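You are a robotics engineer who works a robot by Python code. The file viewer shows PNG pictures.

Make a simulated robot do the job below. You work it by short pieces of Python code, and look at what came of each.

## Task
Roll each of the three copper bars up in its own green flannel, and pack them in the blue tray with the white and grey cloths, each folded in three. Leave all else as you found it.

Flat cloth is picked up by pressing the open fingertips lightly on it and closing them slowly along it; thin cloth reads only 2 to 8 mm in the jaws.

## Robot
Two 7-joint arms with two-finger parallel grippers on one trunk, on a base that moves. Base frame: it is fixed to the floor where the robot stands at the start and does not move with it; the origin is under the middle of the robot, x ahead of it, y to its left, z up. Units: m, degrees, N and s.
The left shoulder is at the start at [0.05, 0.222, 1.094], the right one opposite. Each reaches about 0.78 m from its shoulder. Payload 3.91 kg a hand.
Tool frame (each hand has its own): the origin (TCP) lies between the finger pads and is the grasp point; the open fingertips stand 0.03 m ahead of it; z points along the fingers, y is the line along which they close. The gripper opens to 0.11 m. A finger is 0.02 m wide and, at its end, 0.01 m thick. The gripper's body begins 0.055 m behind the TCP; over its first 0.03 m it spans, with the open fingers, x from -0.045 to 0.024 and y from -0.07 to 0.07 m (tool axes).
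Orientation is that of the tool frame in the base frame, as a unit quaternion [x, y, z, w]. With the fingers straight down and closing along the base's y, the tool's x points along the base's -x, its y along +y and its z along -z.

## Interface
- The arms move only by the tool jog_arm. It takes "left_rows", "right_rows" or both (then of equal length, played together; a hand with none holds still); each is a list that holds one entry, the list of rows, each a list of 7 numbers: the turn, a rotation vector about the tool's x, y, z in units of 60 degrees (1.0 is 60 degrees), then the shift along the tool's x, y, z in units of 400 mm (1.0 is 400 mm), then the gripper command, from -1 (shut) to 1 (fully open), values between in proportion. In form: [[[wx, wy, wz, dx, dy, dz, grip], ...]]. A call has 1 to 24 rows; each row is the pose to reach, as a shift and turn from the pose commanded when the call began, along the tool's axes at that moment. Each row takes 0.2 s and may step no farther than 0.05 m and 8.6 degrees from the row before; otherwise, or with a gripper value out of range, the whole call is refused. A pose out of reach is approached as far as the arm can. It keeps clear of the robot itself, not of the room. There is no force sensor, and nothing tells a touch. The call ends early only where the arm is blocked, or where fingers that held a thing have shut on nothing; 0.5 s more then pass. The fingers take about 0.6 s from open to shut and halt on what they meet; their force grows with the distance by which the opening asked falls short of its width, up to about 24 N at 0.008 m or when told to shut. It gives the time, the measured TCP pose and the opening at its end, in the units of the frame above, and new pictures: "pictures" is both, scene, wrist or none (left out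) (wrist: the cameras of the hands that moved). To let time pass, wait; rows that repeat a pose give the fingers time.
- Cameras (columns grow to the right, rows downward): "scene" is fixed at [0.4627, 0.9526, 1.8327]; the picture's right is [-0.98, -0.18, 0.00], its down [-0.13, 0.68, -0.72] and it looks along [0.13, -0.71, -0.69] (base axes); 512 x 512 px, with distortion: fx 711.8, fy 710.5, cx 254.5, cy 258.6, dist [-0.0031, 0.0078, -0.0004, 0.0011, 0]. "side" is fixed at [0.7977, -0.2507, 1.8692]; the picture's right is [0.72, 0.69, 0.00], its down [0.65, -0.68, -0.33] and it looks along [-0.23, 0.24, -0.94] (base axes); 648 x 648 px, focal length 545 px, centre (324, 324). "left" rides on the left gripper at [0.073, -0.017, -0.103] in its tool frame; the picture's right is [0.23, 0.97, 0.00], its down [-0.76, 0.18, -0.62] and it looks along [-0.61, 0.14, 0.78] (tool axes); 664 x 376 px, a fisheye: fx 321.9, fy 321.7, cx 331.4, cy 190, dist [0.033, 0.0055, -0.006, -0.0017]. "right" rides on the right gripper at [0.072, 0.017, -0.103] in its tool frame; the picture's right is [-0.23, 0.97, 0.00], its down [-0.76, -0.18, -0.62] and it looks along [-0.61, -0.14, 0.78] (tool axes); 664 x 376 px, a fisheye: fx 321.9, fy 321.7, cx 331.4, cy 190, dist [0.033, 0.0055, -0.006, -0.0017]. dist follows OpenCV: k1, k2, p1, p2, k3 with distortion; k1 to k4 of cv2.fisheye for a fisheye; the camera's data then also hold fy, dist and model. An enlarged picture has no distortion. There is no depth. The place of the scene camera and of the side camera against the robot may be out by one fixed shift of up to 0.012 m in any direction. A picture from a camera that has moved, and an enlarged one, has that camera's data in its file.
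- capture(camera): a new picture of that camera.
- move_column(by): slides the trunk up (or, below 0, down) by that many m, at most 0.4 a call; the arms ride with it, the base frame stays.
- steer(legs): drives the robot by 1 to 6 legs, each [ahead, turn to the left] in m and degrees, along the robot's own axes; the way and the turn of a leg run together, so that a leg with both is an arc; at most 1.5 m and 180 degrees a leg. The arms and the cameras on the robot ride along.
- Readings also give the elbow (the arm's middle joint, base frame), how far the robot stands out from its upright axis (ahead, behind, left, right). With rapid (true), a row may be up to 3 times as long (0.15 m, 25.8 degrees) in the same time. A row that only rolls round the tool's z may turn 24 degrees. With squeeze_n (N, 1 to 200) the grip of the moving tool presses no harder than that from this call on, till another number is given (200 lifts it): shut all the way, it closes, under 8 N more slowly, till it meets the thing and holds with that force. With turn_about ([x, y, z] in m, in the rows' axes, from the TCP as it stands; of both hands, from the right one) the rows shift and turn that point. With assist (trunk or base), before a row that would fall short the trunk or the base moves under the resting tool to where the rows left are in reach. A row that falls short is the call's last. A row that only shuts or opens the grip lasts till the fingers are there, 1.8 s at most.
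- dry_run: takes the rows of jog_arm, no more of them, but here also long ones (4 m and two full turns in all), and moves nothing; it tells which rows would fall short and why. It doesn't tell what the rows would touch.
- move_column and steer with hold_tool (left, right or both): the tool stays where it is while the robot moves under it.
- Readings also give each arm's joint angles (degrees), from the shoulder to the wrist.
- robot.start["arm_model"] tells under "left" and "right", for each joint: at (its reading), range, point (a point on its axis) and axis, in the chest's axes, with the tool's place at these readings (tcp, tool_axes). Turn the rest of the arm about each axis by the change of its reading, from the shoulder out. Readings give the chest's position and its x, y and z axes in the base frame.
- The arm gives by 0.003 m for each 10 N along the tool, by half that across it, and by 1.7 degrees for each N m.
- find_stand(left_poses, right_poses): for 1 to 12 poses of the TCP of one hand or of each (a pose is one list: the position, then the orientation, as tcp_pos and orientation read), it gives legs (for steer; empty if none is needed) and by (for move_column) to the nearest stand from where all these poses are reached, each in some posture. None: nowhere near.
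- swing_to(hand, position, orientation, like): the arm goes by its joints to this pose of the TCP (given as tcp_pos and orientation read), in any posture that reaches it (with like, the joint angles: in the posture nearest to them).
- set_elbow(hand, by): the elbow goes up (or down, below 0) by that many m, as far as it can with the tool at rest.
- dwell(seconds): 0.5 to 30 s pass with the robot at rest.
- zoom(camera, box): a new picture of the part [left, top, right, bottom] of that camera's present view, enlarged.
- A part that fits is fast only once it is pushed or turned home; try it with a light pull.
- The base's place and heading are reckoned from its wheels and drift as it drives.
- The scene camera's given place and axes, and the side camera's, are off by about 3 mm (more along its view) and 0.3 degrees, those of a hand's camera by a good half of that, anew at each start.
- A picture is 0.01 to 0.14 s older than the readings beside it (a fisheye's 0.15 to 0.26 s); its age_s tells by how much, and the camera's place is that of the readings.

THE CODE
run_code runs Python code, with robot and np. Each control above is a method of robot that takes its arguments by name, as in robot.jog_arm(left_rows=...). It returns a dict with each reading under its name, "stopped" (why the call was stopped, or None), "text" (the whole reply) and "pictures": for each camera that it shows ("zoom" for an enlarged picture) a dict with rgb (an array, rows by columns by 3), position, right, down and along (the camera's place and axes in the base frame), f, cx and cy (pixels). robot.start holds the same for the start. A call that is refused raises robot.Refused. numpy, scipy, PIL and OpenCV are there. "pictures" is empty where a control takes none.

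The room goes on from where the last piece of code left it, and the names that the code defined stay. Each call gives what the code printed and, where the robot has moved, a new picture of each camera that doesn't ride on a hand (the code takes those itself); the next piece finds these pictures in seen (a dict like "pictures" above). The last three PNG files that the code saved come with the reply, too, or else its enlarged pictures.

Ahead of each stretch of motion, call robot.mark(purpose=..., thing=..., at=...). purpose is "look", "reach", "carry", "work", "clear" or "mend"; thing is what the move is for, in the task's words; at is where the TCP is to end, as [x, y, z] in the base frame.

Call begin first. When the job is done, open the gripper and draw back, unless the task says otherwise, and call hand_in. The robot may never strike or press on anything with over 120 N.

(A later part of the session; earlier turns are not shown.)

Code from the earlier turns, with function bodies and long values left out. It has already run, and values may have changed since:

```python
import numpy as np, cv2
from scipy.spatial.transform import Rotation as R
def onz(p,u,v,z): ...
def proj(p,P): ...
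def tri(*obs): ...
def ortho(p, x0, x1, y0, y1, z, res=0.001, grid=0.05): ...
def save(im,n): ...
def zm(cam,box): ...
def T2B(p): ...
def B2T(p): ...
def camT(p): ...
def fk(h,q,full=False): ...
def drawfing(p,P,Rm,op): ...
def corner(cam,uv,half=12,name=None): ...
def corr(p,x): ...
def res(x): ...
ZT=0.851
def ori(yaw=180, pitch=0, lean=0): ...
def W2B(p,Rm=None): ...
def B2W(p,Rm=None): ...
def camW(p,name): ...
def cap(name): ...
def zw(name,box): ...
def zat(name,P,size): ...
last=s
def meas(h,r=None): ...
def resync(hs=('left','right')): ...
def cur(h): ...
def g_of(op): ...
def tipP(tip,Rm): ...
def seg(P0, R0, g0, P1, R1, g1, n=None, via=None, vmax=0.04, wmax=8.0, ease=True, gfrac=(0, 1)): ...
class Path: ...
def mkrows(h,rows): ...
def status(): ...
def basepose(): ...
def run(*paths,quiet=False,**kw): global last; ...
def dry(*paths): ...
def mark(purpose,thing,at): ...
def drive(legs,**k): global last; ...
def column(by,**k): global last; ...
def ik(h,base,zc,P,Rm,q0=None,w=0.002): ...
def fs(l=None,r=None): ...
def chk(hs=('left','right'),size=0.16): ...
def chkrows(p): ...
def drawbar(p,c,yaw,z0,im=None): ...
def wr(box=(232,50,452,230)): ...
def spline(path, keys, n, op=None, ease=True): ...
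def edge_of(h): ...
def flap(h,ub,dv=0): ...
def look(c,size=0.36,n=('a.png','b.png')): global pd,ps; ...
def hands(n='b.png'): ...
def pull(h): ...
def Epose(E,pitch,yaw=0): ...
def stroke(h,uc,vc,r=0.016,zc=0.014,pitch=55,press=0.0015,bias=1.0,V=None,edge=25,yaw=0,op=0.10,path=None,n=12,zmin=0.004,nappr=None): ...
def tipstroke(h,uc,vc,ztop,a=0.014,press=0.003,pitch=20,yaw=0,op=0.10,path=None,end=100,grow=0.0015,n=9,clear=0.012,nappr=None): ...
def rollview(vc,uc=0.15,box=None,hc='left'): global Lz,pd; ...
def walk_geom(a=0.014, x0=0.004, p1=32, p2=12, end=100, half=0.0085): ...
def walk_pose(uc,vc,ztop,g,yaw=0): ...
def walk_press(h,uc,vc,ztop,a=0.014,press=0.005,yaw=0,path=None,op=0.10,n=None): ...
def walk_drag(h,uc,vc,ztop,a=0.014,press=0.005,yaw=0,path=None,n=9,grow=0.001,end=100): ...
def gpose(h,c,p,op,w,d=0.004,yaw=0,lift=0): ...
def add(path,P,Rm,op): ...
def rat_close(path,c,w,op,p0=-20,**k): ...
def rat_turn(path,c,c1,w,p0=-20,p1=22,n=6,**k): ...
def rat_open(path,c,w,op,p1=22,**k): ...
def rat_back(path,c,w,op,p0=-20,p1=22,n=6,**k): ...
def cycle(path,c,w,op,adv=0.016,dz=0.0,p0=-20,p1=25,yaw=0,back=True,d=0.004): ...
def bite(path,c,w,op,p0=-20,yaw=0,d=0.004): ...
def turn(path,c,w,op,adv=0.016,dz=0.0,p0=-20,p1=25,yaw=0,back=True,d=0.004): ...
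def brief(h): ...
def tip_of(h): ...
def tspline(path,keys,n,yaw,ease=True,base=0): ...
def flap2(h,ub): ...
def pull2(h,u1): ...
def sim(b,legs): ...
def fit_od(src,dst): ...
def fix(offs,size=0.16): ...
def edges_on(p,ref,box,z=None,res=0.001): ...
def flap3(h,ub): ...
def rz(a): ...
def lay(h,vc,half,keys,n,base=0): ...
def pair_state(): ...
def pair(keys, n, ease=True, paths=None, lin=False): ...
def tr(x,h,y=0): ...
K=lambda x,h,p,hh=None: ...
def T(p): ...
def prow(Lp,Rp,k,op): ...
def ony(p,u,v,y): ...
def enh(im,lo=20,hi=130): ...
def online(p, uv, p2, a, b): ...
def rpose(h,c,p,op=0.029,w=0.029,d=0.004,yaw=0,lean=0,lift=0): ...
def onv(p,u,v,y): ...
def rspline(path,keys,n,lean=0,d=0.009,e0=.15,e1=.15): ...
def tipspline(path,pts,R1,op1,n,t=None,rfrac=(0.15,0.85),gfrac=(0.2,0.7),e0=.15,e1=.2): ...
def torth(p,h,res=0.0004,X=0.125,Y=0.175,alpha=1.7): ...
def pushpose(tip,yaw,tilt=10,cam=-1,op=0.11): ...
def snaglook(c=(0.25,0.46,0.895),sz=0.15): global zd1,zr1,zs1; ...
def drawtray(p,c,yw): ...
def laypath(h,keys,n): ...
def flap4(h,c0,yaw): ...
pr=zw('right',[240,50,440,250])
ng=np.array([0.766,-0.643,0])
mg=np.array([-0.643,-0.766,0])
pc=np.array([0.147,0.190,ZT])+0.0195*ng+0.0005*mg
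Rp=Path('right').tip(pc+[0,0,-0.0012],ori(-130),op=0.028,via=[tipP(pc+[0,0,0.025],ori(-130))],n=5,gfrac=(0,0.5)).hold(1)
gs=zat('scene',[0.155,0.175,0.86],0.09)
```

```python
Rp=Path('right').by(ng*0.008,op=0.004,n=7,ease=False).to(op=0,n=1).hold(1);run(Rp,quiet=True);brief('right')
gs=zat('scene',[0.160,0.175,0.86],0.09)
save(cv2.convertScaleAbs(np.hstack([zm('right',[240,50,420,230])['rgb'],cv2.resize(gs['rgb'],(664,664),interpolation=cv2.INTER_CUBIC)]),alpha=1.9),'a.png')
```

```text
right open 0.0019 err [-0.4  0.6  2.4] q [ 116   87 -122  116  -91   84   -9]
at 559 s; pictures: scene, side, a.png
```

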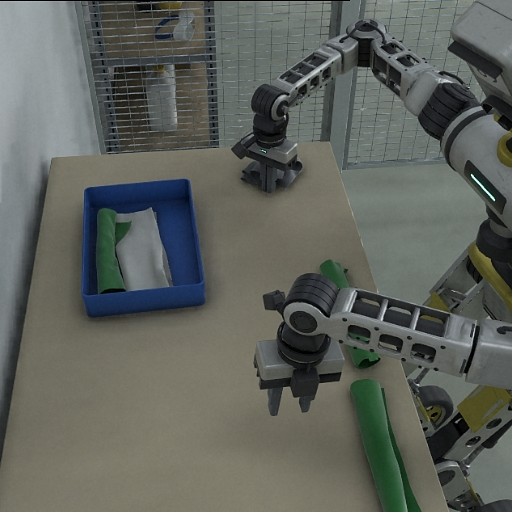

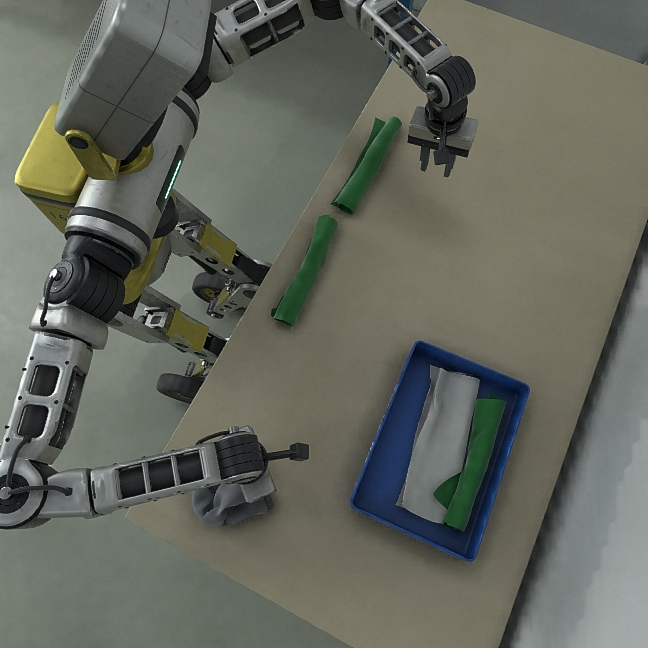

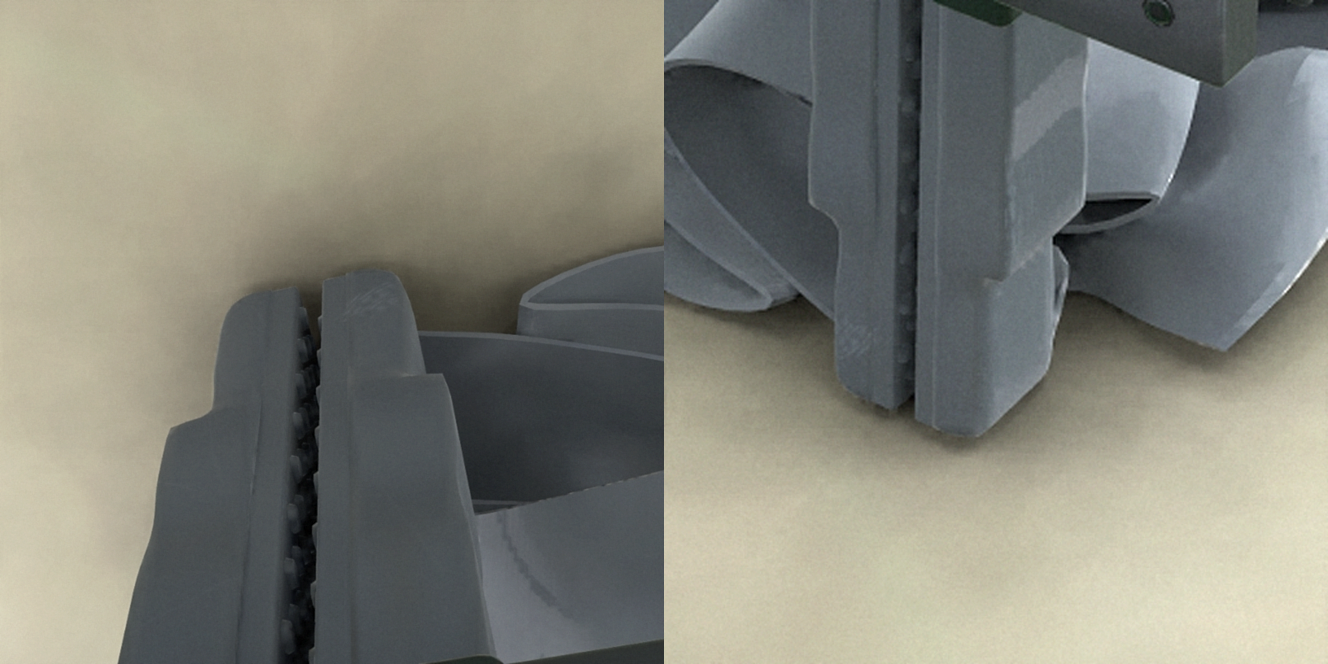

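```python
Rp=Path('right');Rh=ori(-90,50,15)
tipspline(Rp,[[0.175,0.175,ZT+0.10],[0.21,0.23,ZT+0.27],[0.235,0.37,ZT+0.375],[0.25,0.53,ZT+0.385]],Rh,0,26,rfrac=(0.1,1.0),e1=0.3)
print(chkrows(Rp));r=dry(Rp)
if 'every row' in r['text'] and chkrows(Rp)[0]<0.05:
    mark('mend','spread the grey cloth',Rp.P);run(Rp)
    look([0.25,0.53,ZT+.17],0.45);hands()
```

```text
(np.float64(0.033), np.float64(5.0))
dry 26 rows: every row is in reach
left tcp [0.2192 0.8202 0.9901] err mm [-0.8  0.2  0.1] deg 0.3 open 0.035 q [ 109   39 -104   80  -78   86  -58]
right tcp [0.2271 0.5248 1.2544] err mm [ 0.1 -0.2 -0.2] deg 0.1 open 0.0019 q [139  25 -96  96 -93  84   0]
t 564.5 base [-0.2557  0.4867 12.1297] chest z 1.0971
at 565 s; pictures: scene, side, a.png, b.png
```

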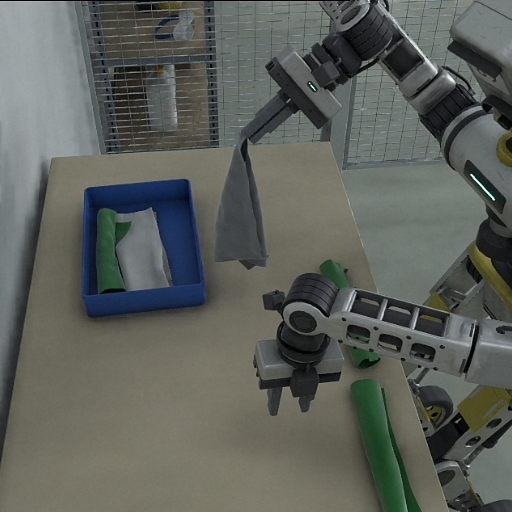

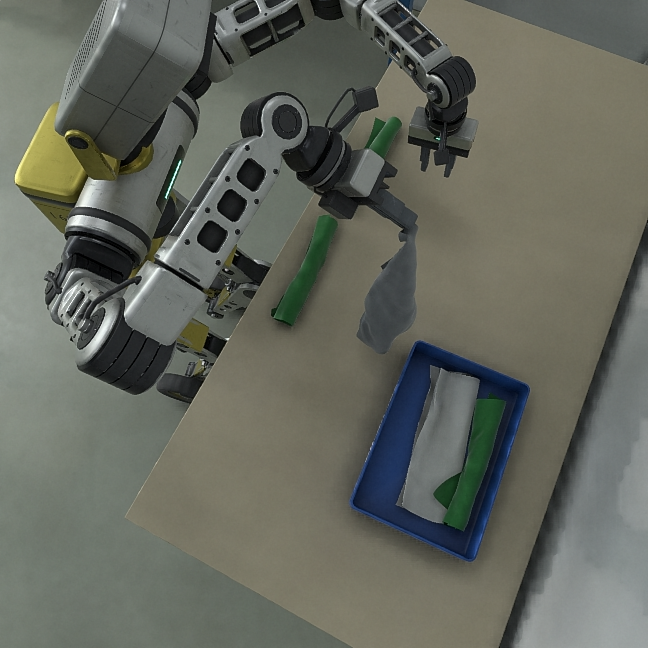

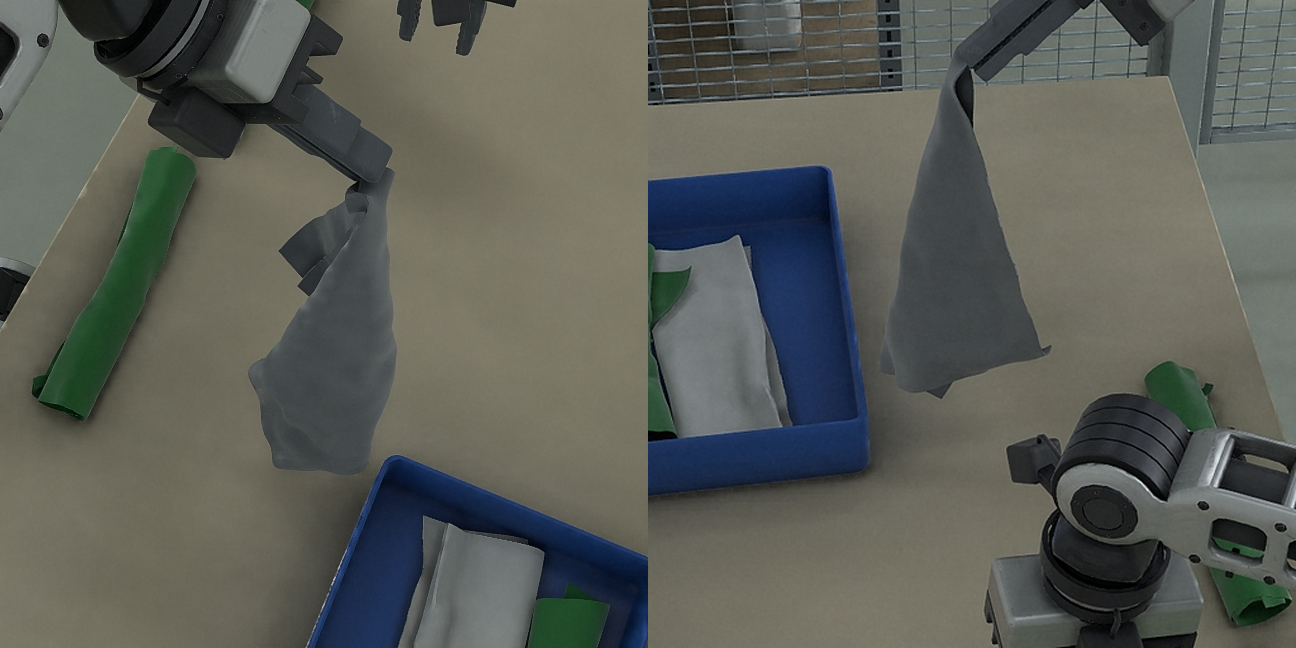

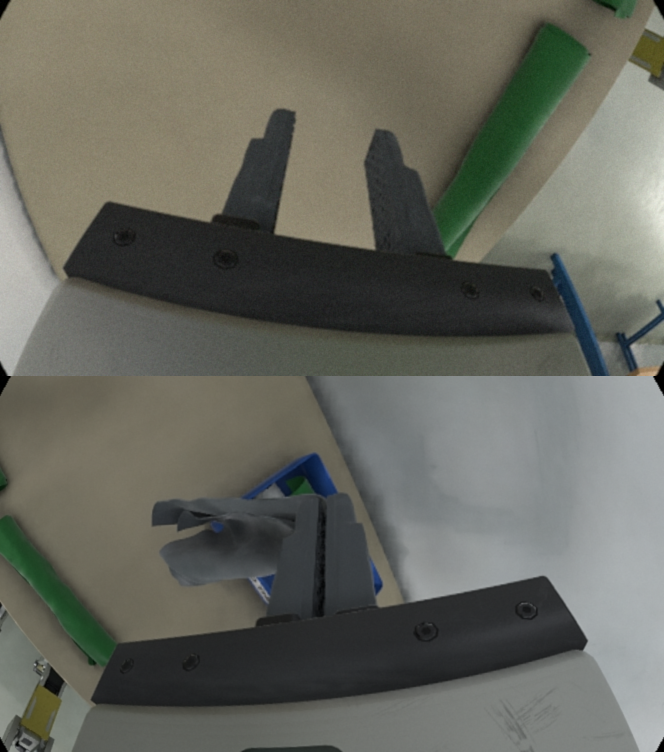

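```python
import time;time.sleep(2)
pd=zat('side',[0.23,0.52,ZT+.17],0.28);ps=zat('scene',[0.23,0.52,ZT+.17],0.30);pr=zw('right',[130,70,330,230])
save(cv2.convertScaleAbs(np.hstack([pd['rgb'],cv2.resize(ps['rgb'],(648,648),interpolation=cv2.INTER_CUBIC),pr['rgb'][:648]]),alpha=1.7),'a.png')
```

```text
at 568 s; pictures: a.png
```

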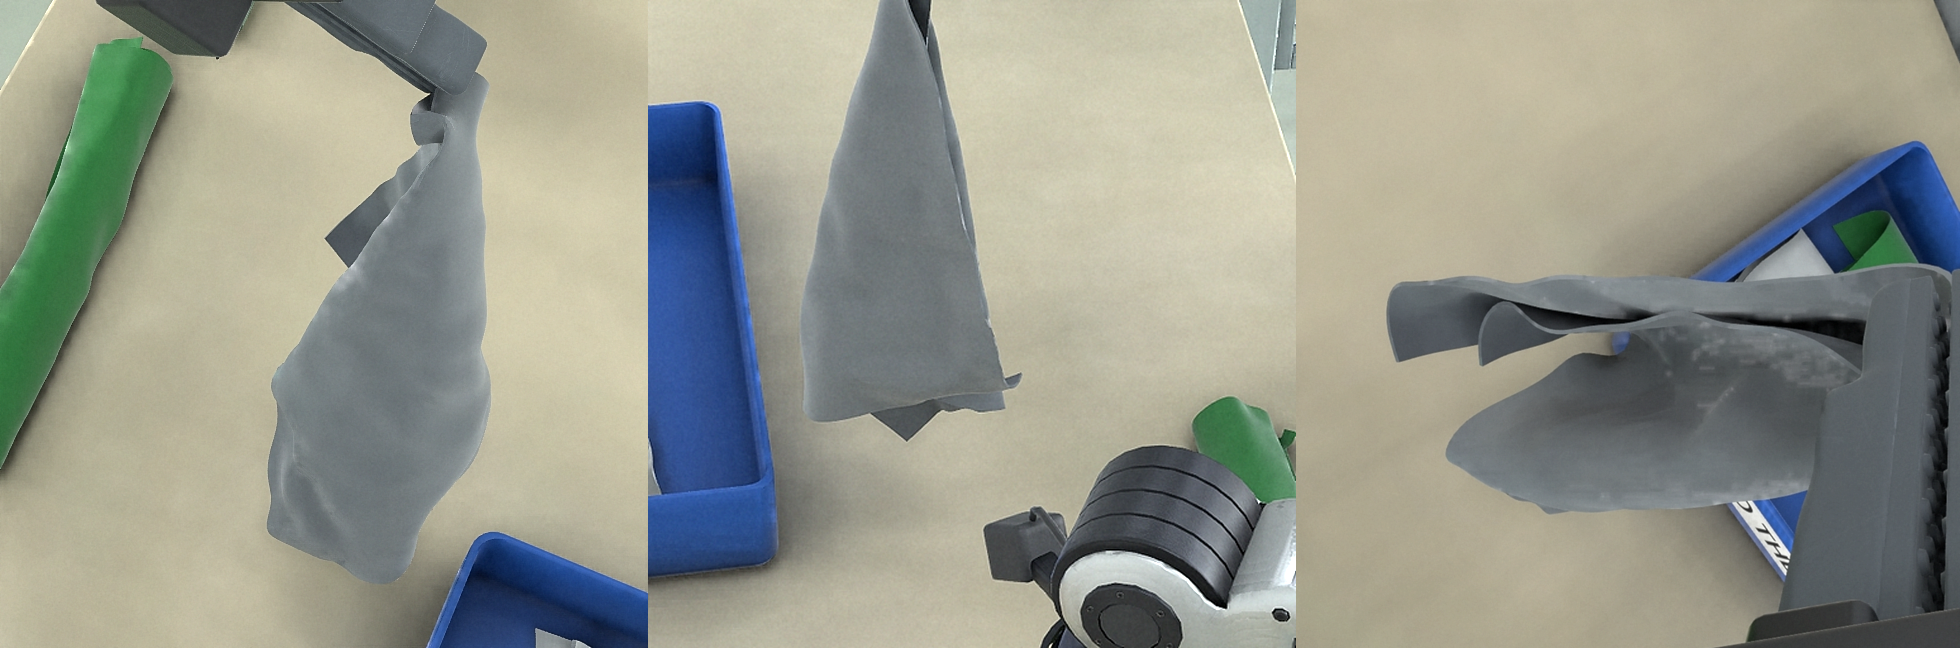

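```python
k=512/648
print('outer',tri((pd,326,238),(pr,102,362)))
for a in((1022-648,372),(1004-648,408)):
    print(a,'w side',tri((pd,326,238),(ps,a[0]*k,a[1]*k)),'\n   outer',tri((pr,102,362),(ps,a[0]*k,a[1]*k)),'\n   inner',tri((pr,1482-1296,365),(ps,a[0]*k,a[1]*k)))
pd2=zat('side',[0.23,0.52,ZT+.17],0.28);pr2=zw('right',[130,70,330,230])
save(cv2.convertScaleAbs(np.hstack([pd2['rgb'],pr2['rgb'][:648]]),alpha=1.7),'a.png')
```

```text
outer (array([0.2111, 0.5559, 1.0213]), [0.001815718673019249, 0.001815718673019385])
(374, 372) w side (array([0.2126, 0.5559, 1.0233]), [0.00033002232063790345, 0.00033002232063790736]) 
   outer (array([0.2107, 0.5547, 1.0216]), [0.0013562959264662928, 0.0013562959264662993]) 
   inner (array([0.2201, 0.5453, 1.019 ]), [0.009916110426605907, 0.009916110426605767])
(356, 408) w side (array([0.2161, 0.5625, 1.0084]), [0.004942206398594287, 0.004942206398594255]) 
   outer (array([0.2164, 0.5525, 0.9966]), [0.003220306637141503, 0.003220306637141583]) 
   inner (array([0.2267, 0.5422, 0.9932]), [0.008923188362513672, 0.008923188362513712])
at 571 s; pictures: a.png
```

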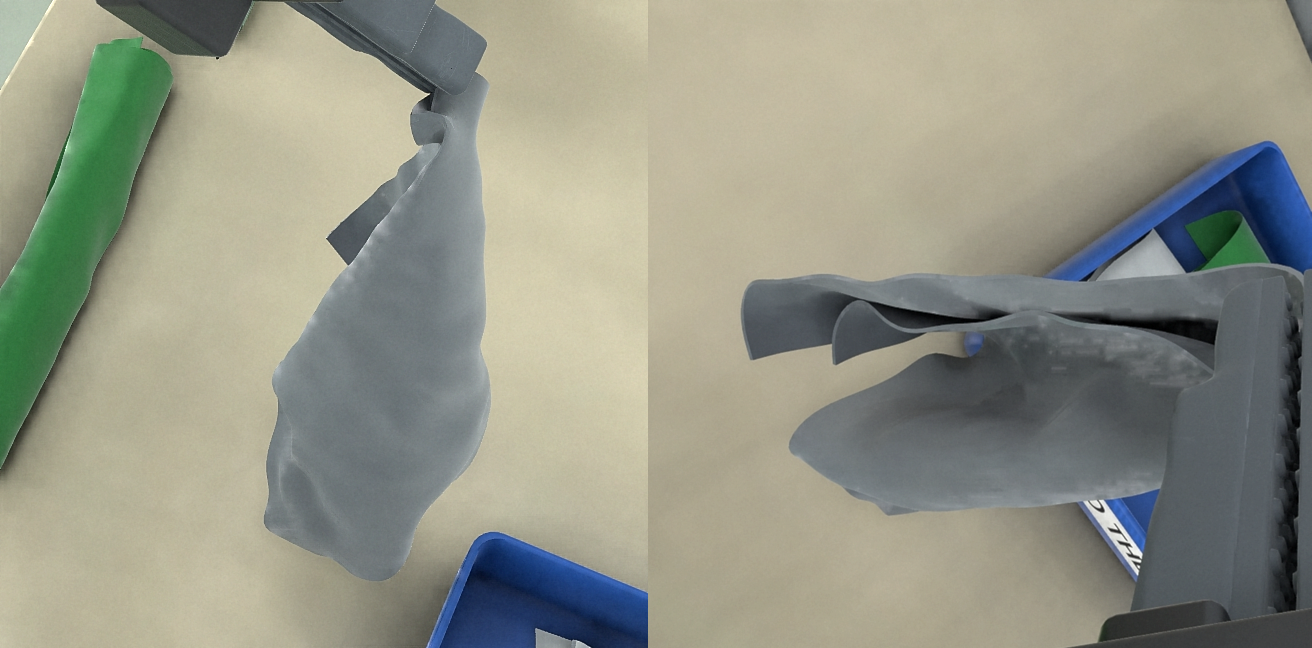

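```python
Rg=ori(180,55);cg=np.array([0.218,0.567,1.026])
for d in(0.055,0,-0.015): print(ik('left',basepose(),1.097,tipP(cg-d*Rg[:,2],Rg),Rg,last['left_joint angles']))
Lp=Path('left').tip(cg-0.05*Rg[:,2],Rg,op=0.046,via=[[0.15,0.74,1.06]],n=17)
print(chkrows(Lp));r=dry(Lp)
if 'every row' in r['text'] and chkrows(Lp)[1]<8.6:
    mark('mend','second corner of the grey cloth',tipP(cg,Rg));run(Lp)
    pl=zw('left',[180,0,480,220]);ps=zat('scene',cg,0.16);pd=zat('side',cg,0.16)
    save(cv2.convertScaleAbs(np.hstack([pd['rgb'],cv2.resize(ps['rgb'],(648,648),interpolation=cv2.INTER_CUBIC),pl['rgb'][:648]]),alpha=1.6),'a.png')
```

```text
(array([ 122,   20,  -98,  126, -119,   81,  101]), np.float64(0.0), np.float64(0.0), array([0.29, 0.31, 0.15]), array([0.26, 0.03, 0.09]))
(array([ 116,   18, -103,  119, -127,   76,   99]), np.float64(0.0), np.float64(0.0), array([0.31, 0.3 , 0.12]), array([0.3 , 0.02, 0.06]))
(array([ 115,   18, -104,  117, -128,   75,   98]), np.float64(0.0), np.float64(0.0), array([0.31, 0.29, 0.12]), array([0.32, 0.01, 0.05]))
(np.float64(0.021), np.float64(7.1))
dry 17 rows: every row is in reach
left tcp [0.1529 0.5667 1.0724] err mm [ 0.4 -0.3  0.5] deg 0.1 open 0.0471 q [ 121   19  -98  125 -120   81  100]
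right tcp [0.227  0.5249 1.2543] err mm [-0.1 -0.1 -0.3] deg 0.2 open 0.0019 q [139  25 -96  96 -93  84   0]
t 575.5 base [-0.2557  0.4867 12.1297] chest z 1.0965
at 575 s; pictures: scene, side, a.png
```

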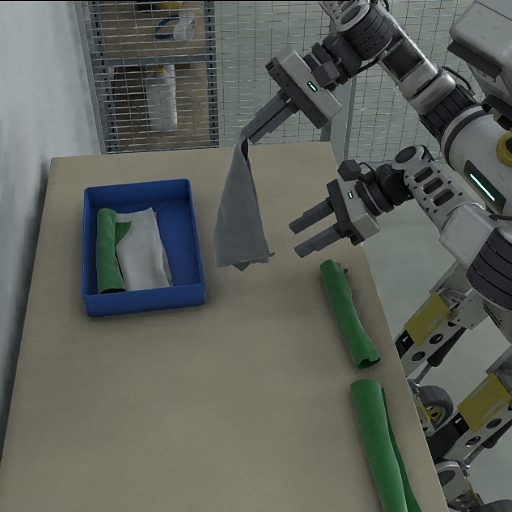

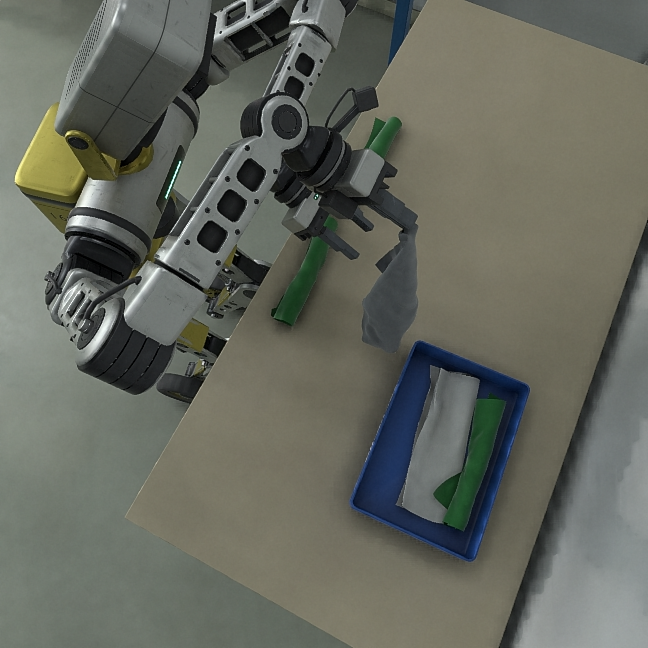

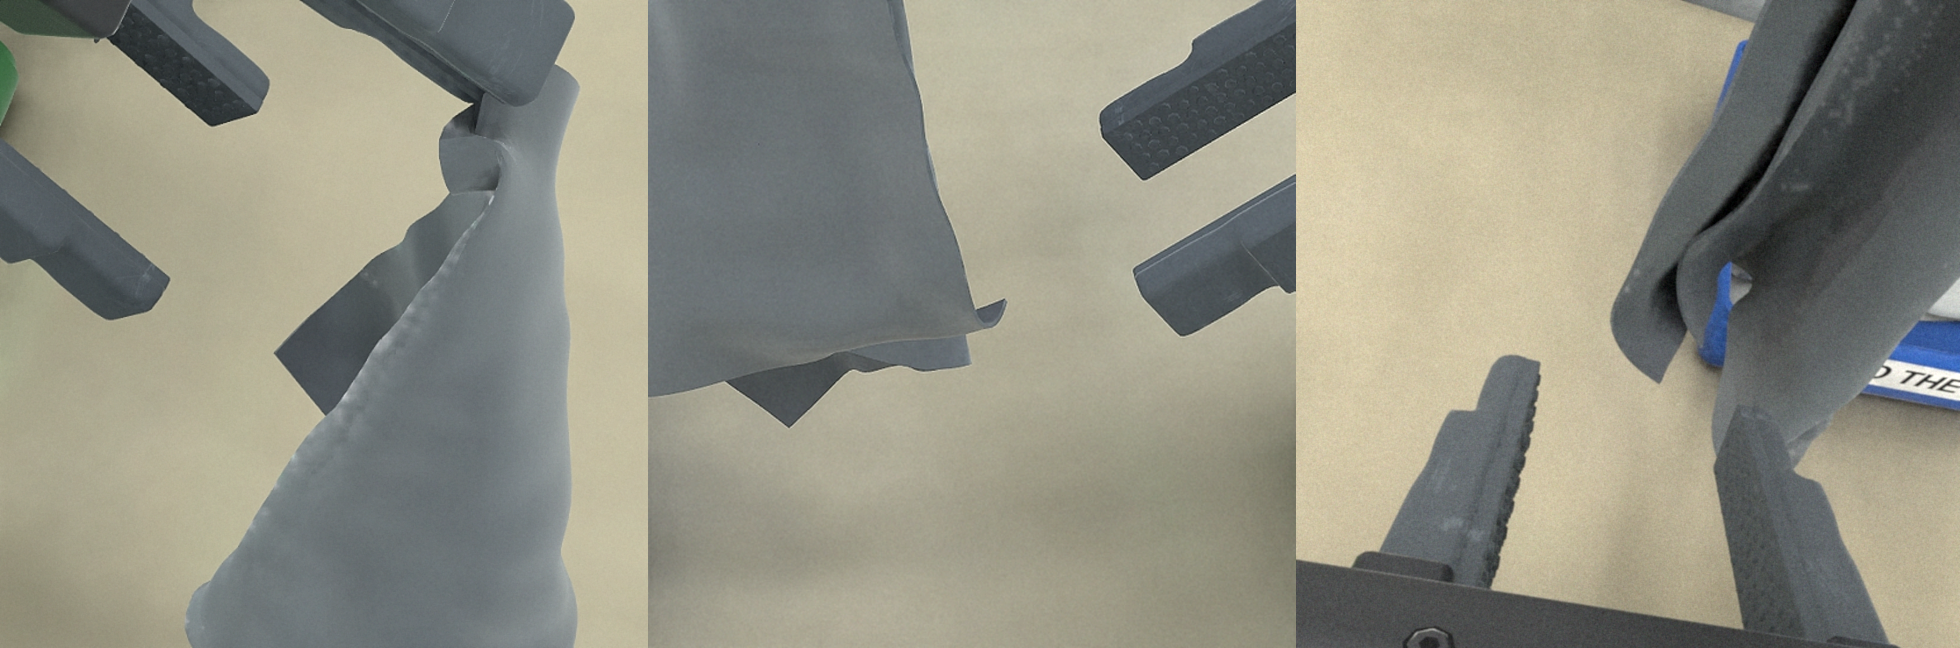

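```python
k=512/648
print('tip',tri((pl,1661-1296,382),(pd,275,352)),tri((pl,1661-1296,382),(ps,(1005-648)*k,299*k)))
print('inner tip',tri((pl,1712-1296,345),(ps,(970-648)*k,364*k)))
pr=zw('right',[130,70,330,230])
# outer and inner vertical edges: intersect left-camera points with scene rays
def edge(pl,pts,ps,line):
    for a in pts:
        best=None
        for t in np.linspace(0,len(line)-1,80):
            i=int(min(t,len(line)-2));q=np.array(line[i])*(1-(t-i))+np.array(line[i+1])*(t-i)
            P,e=tri((pl,a[0]-1296,a[1]),(ps,(q[0]-648)*k,q[1]*k))
            if best is None or e[0]<best[1]: best=(P,e[0],q)
        print(a,np.round(best[0],4),round(best[1],4),best[2])
edge(pl,[(1630,358),(1611,320),(1625,280),(1650,225),(1680,170)],ps,[(1005,299),(998,322),(980,320),(972,290),(955,235),(935,170),(918,90),(900,0)])
ov=pl['rgb'].copy()
for P in[[0.218,0.567,1.026]]:
    cv2.circle(ov,tuple(np.round(proj(pl,P)[0]).astype(int).tolist()),5,(255,0,0),1)
save(cv2.convertScaleAbs(np.hstack([zm('left',[300,70,420,190])['rgb'],zm('right',[140,100,240,170])['rgb']]),alpha=2),'a.png')
```

```text
tip (array([0.2081, 0.5555, 1.0226]), [0.001138622018395623, 0.0011386220183956014]) (array([0.2085, 0.5541, 1.0217]), [0.0007520621335257726, 0.0007520621335259746])
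inner tip (array([0.2245, 0.5446, 1.0061]), [0.01284757729373987, 0.01284757729373988])
(1630, 358) [0.212  0.566  1.0257] 0.0005 [998.1772 321.4177]
(1611, 320) [0.2125 0.5752 1.0418] 0.0 [1004.3797  301.038 ]
(1625, 280) [0.2214 0.5734 1.0495] 0.0003 [967.2658 274.6835]
(1650, 225) [0.2259 0.5707 1.0665] 0.0002 [949.9367 218.5443]
(1680, 170) [0.2297 0.5669 1.0822] 0.0004 [932.6329 158.8608]
at 575 s; pictures: a.png
```

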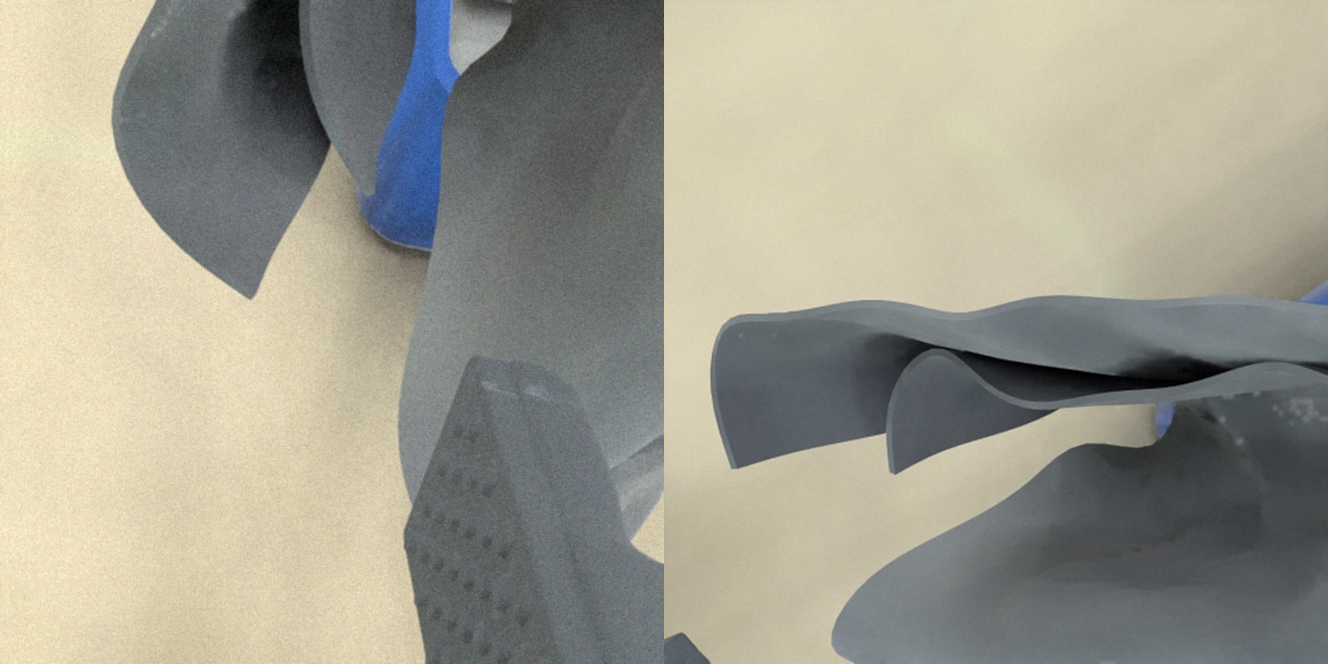

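```python
zl=zw('left',[300,70,420,190]);zr=zw('right',[140,100,240,170])
print('inner tip',tri((zl,372,197),(zr,893-664,473)),'outer tip',tri((zl,252,297),(zr,734-664,468)))
cg=np.array([0.2235,0.567,1.023])
Lp=Path('left').tip(cg,Rg,op=0.038,n=6);run(Lp,quiet=True);brief('left')
pl=zw('left',[240,40,440,220]);ps=zat('scene',cg,0.12)
save(cv2.convertScaleAbs(np.hstack([cv2.resize(ps['rgb'],(664,664),interpolation=cv2.INTER_CUBIC),pl['rgb'],zm('right',[120,90,250,180])['rgb']]),alpha=1.7),'a.png')
```

```text
inner tip (array([0.2267, 0.5414, 1.0175]), [0.00018836192266620527, 0.00018836192266608748]) outer tip (array([0.2061, 0.5553, 1.0235]), [4.343221527644725e-06, 4.343221527929373e-06])
left open 0.0391 err [-0.9  0.2 -0.3] q [ 116   18 -103  118 -127   75   99]
at 578 s; pictures: scene, side, a.png
```

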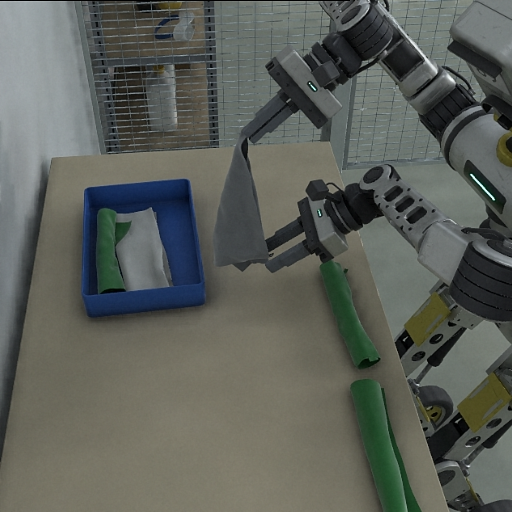

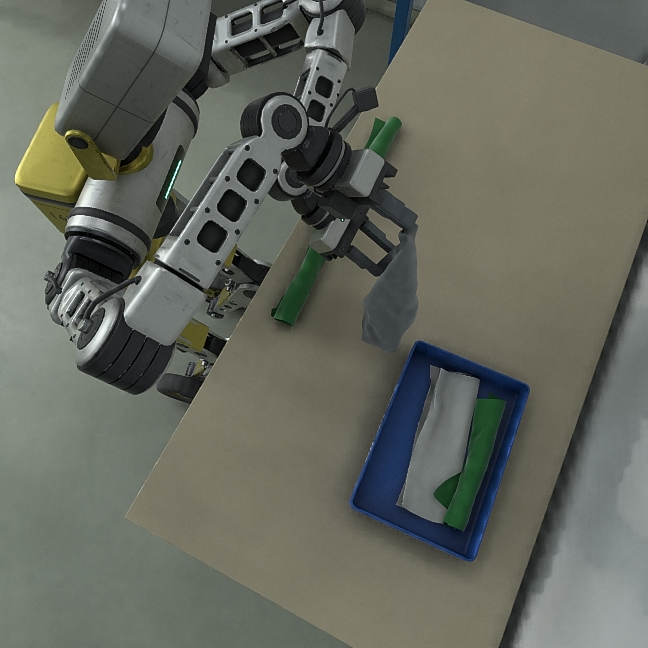

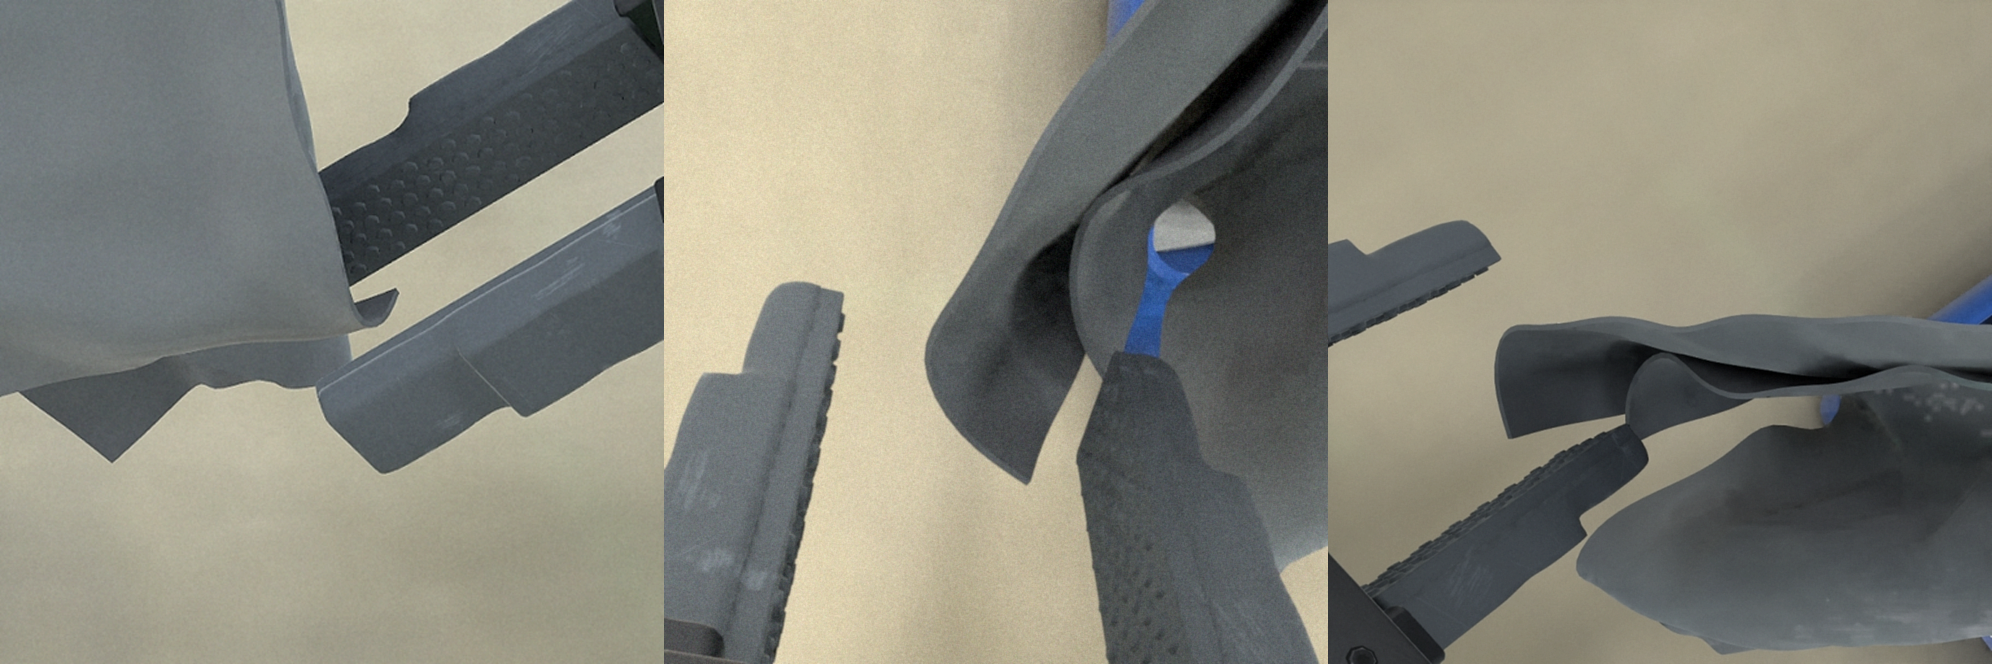

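```python
Lp=Path('left').by([-0.0015,0.002,-0.001],op=0.004,n=6,ease=False).to(op=0,n=1).hold(1);run(Lp,quiet=True);brief('left')
pl=zw('left',[240,40,440,220]);ps=zat('scene',cg,0.12)
save(cv2.convertScaleAbs(np.hstack([cv2.resize(ps['rgb'],(664,664),interpolation=cv2.INTER_CUBIC),pl['rgb'],zm('right',[120,90,250,180])['rgb']]),alpha=1.7),'a.png')
```

```text
left open 0.0019 err [-0.6 -0.2  0.5] q [ 116   18 -103  118 -127   75   99]
at 586 s; pictures: scene, side, a.png
```

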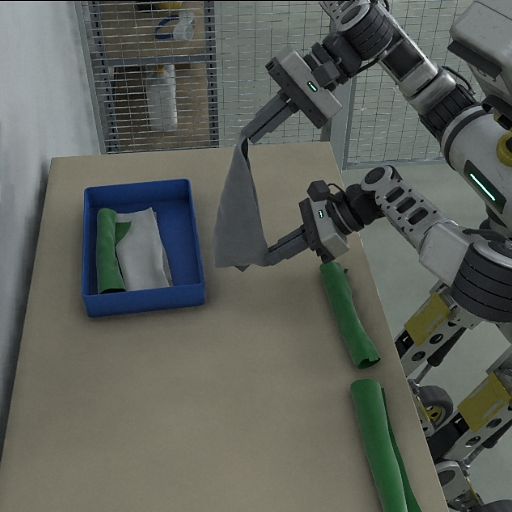

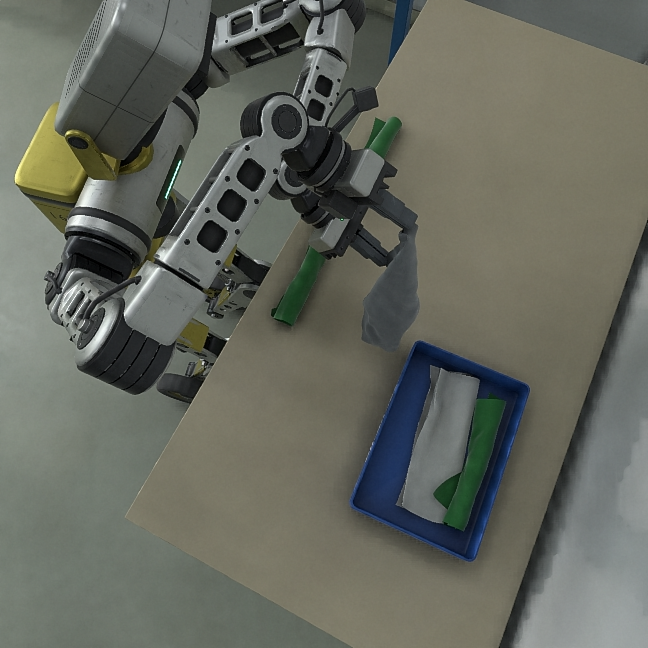

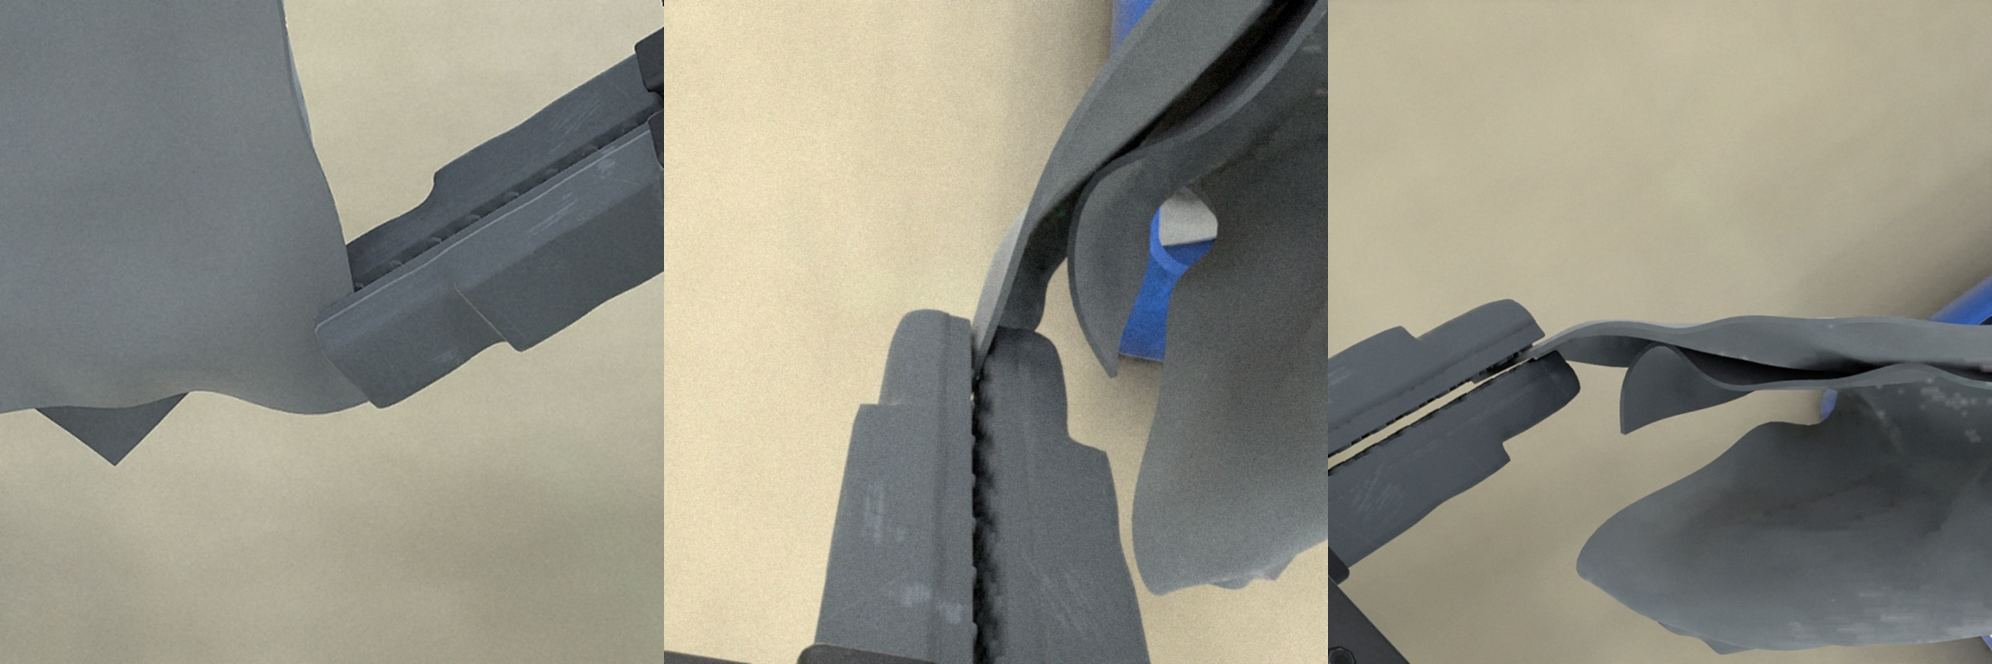

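```python
TL,TR=tip_of('left'),tip_of('right');C0=(TL+TR)/2;D0=TL-TR;C1=np.array([0.395,0.695,ZT+0.277]);D1=np.array([0,0.219,0])
Lp,Rp=Path('left'),Path('right');RL0,RR0=Lp.R,Rp.R
rvD=np.cross(D0,D1);rvD=rvD/np.linalg.norm(rvD)*np.arccos(D0@D1/np.linalg.norm(D0)/np.linalg.norm(D1))
n=22
for i in range(1,n+1):
    x=i/n;x=x*x/(2*.15*.825) if x<.15 else (1-(1-x)**2/(2*.2*.825) if x>.8 else (x-.075)/.825)
    a=min(1,x/0.85);C=C0+(C1-C0)*[x**2,1-(1-x)**1.6,x]+[0,0,0.02*np.sin(np.pi*x)]
    D=R.from_rotvec(rvD*a).apply(D0)/np.linalg.norm(D0)*(0.219-0.010*np.sin(np.pi*x))
    for p,sg,Ra,Rb in((Lp,1,RL0,ori(90,38)),(Rp,-1,RR0,ori(-90,38))):
        Rm=Ra@R.from_rotvec(R.from_matrix(Ra.T@Rb).as_rotvec()*a).as_matrix();add(p,tipP(C+sg*D/2,Rm),Rm,0)
print(chkrows(Lp),chkrows(Rp));r=dry(Lp,Rp)
if 'every row' in r['text'] and chkrows(Lp)[1]<8.6:
    mark('mend','spread the grey cloth',Lp.P);run(Lp,Rp)
    look([0.39,0.69,ZT+.15],0.40);hands()
```

```text
(np.float64(0.022), np.float64(5.9)) (np.float64(0.019), np.float64(1.2))
dry 22 rows: every row is in reach
left tcp [0.3754 0.804  1.152 ] err mm [-1.1 -0.4  0.4] deg 0.3 open 0.0019 q [ 116   18 -103   44  -78   68  -77]
right tcp [0.3766 0.5853 1.1514] err mm [ 0.1 -0.2 -0.2] deg 0.3 open 0.0019 q [ 119    0 -104   45  -92   80  -33]
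t 590.3 base [-0.2557  0.4867 12.1297] chest z 1.0973
at 591 s; pictures: scene, side, a.png, b.png
```

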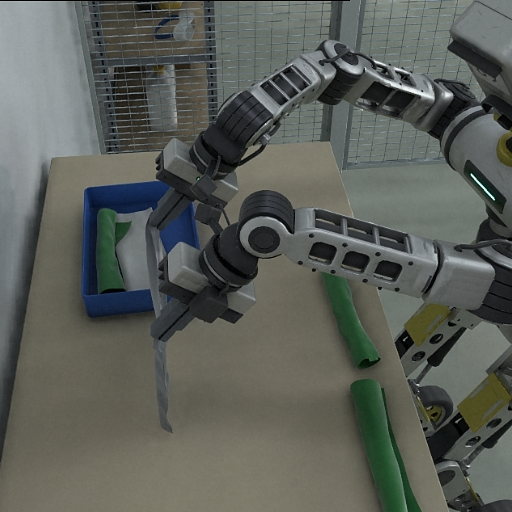

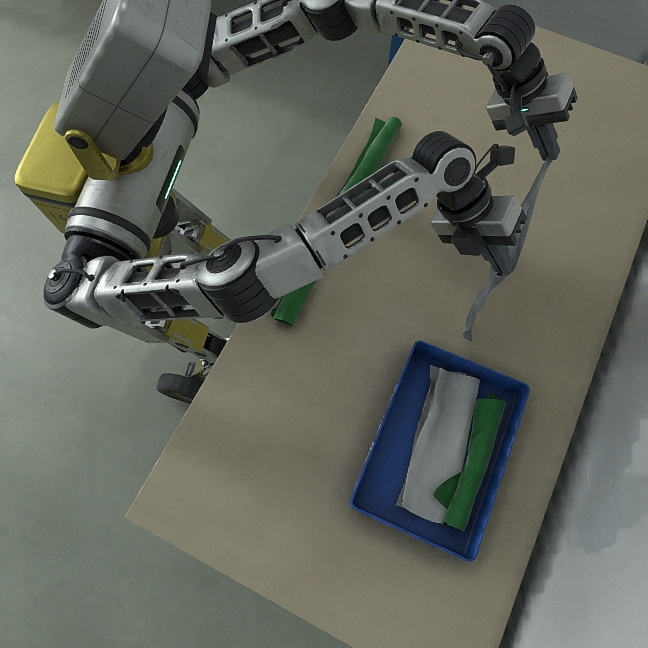

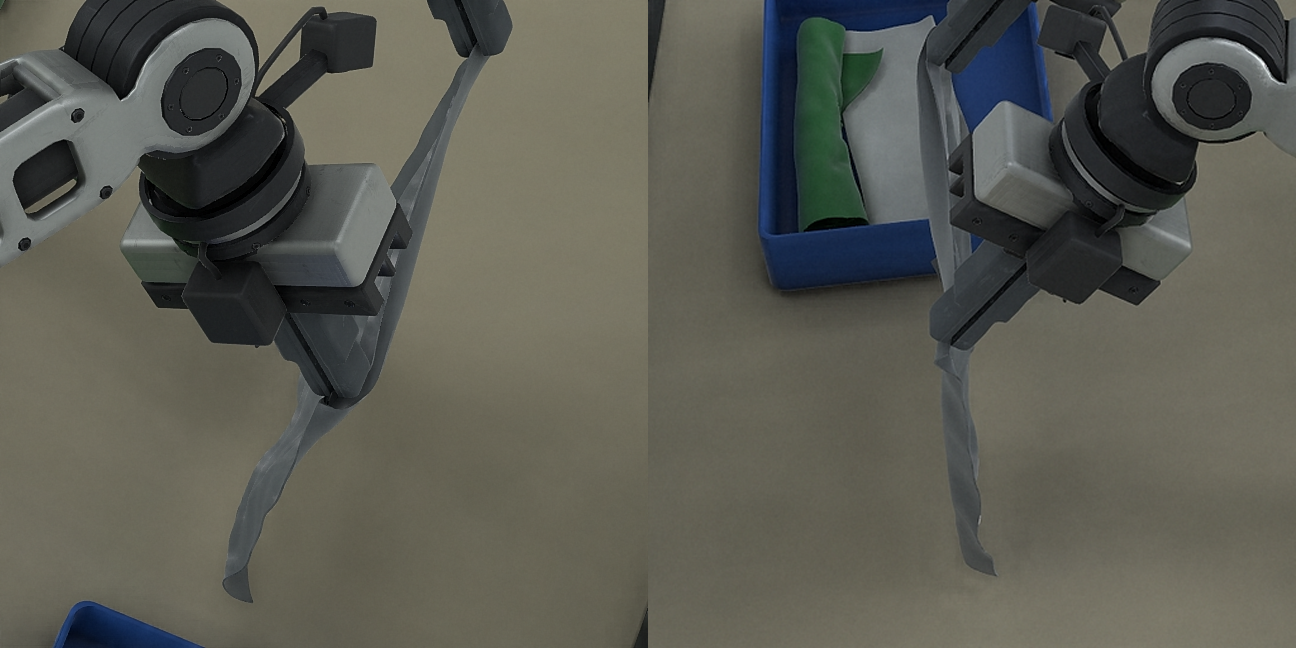

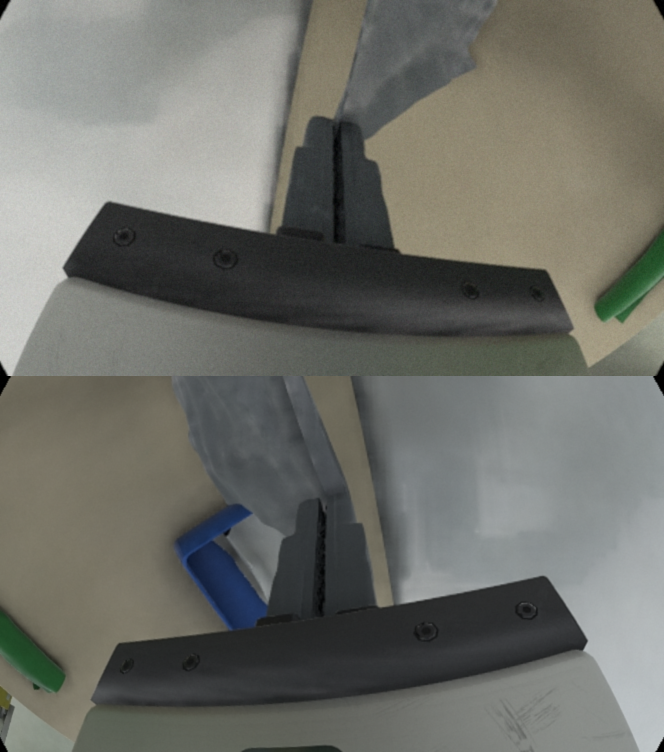

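```python
base_k=[(0,0.395,0.277,38),(0.10,0.412,0.256,39),(0.22,0.390,0.226,37),(0.40,0.338,0.178,33),(0.64,0.262,0.112,29),(0.87,0.192,0.046,25),(1,0.155,0.013,23)]
Lp=laypath('left',[(t,u,0.695+0.110,z,p,0) for t,u,z,p in base_k],23)
Rp=laypath('right',[(t,u,0.695-0.110,z,p,0) for t,u,z,p in base_k],23)
print(chkrows(Lp),chkrows(Rp));r=dry(Lp,Rp)
if 'every row' in r['text']:
    mark('mend','lay the grey cloth flat',Lp.P);run(Lp,Rp)
    look([0.27,0.695,ZT],0.40);hands()
```

```text
(np.float64(0.021), np.float64(1.2)) (np.float64(0.021), np.float64(1.2))
dry 23 rows: every row is in reach
left tcp [0.1424 0.8048 0.8916] err mm [-0.9 -0.2 -0. ] deg 0.3 open 0.0019 q [ 112   56 -123  118 -105   57  -36]
right tcp [0.1431 0.5851 0.8914] err mm [-0.1  0.1 -0.2] deg 0.3 open 0.0019 q [ 107    7 -112  107 -101   74   24]
t 597.4 base [-0.2557  0.4867 12.1297] chest z 1.0967
at 597 s; pictures: scene, side, a.png, b.png
```

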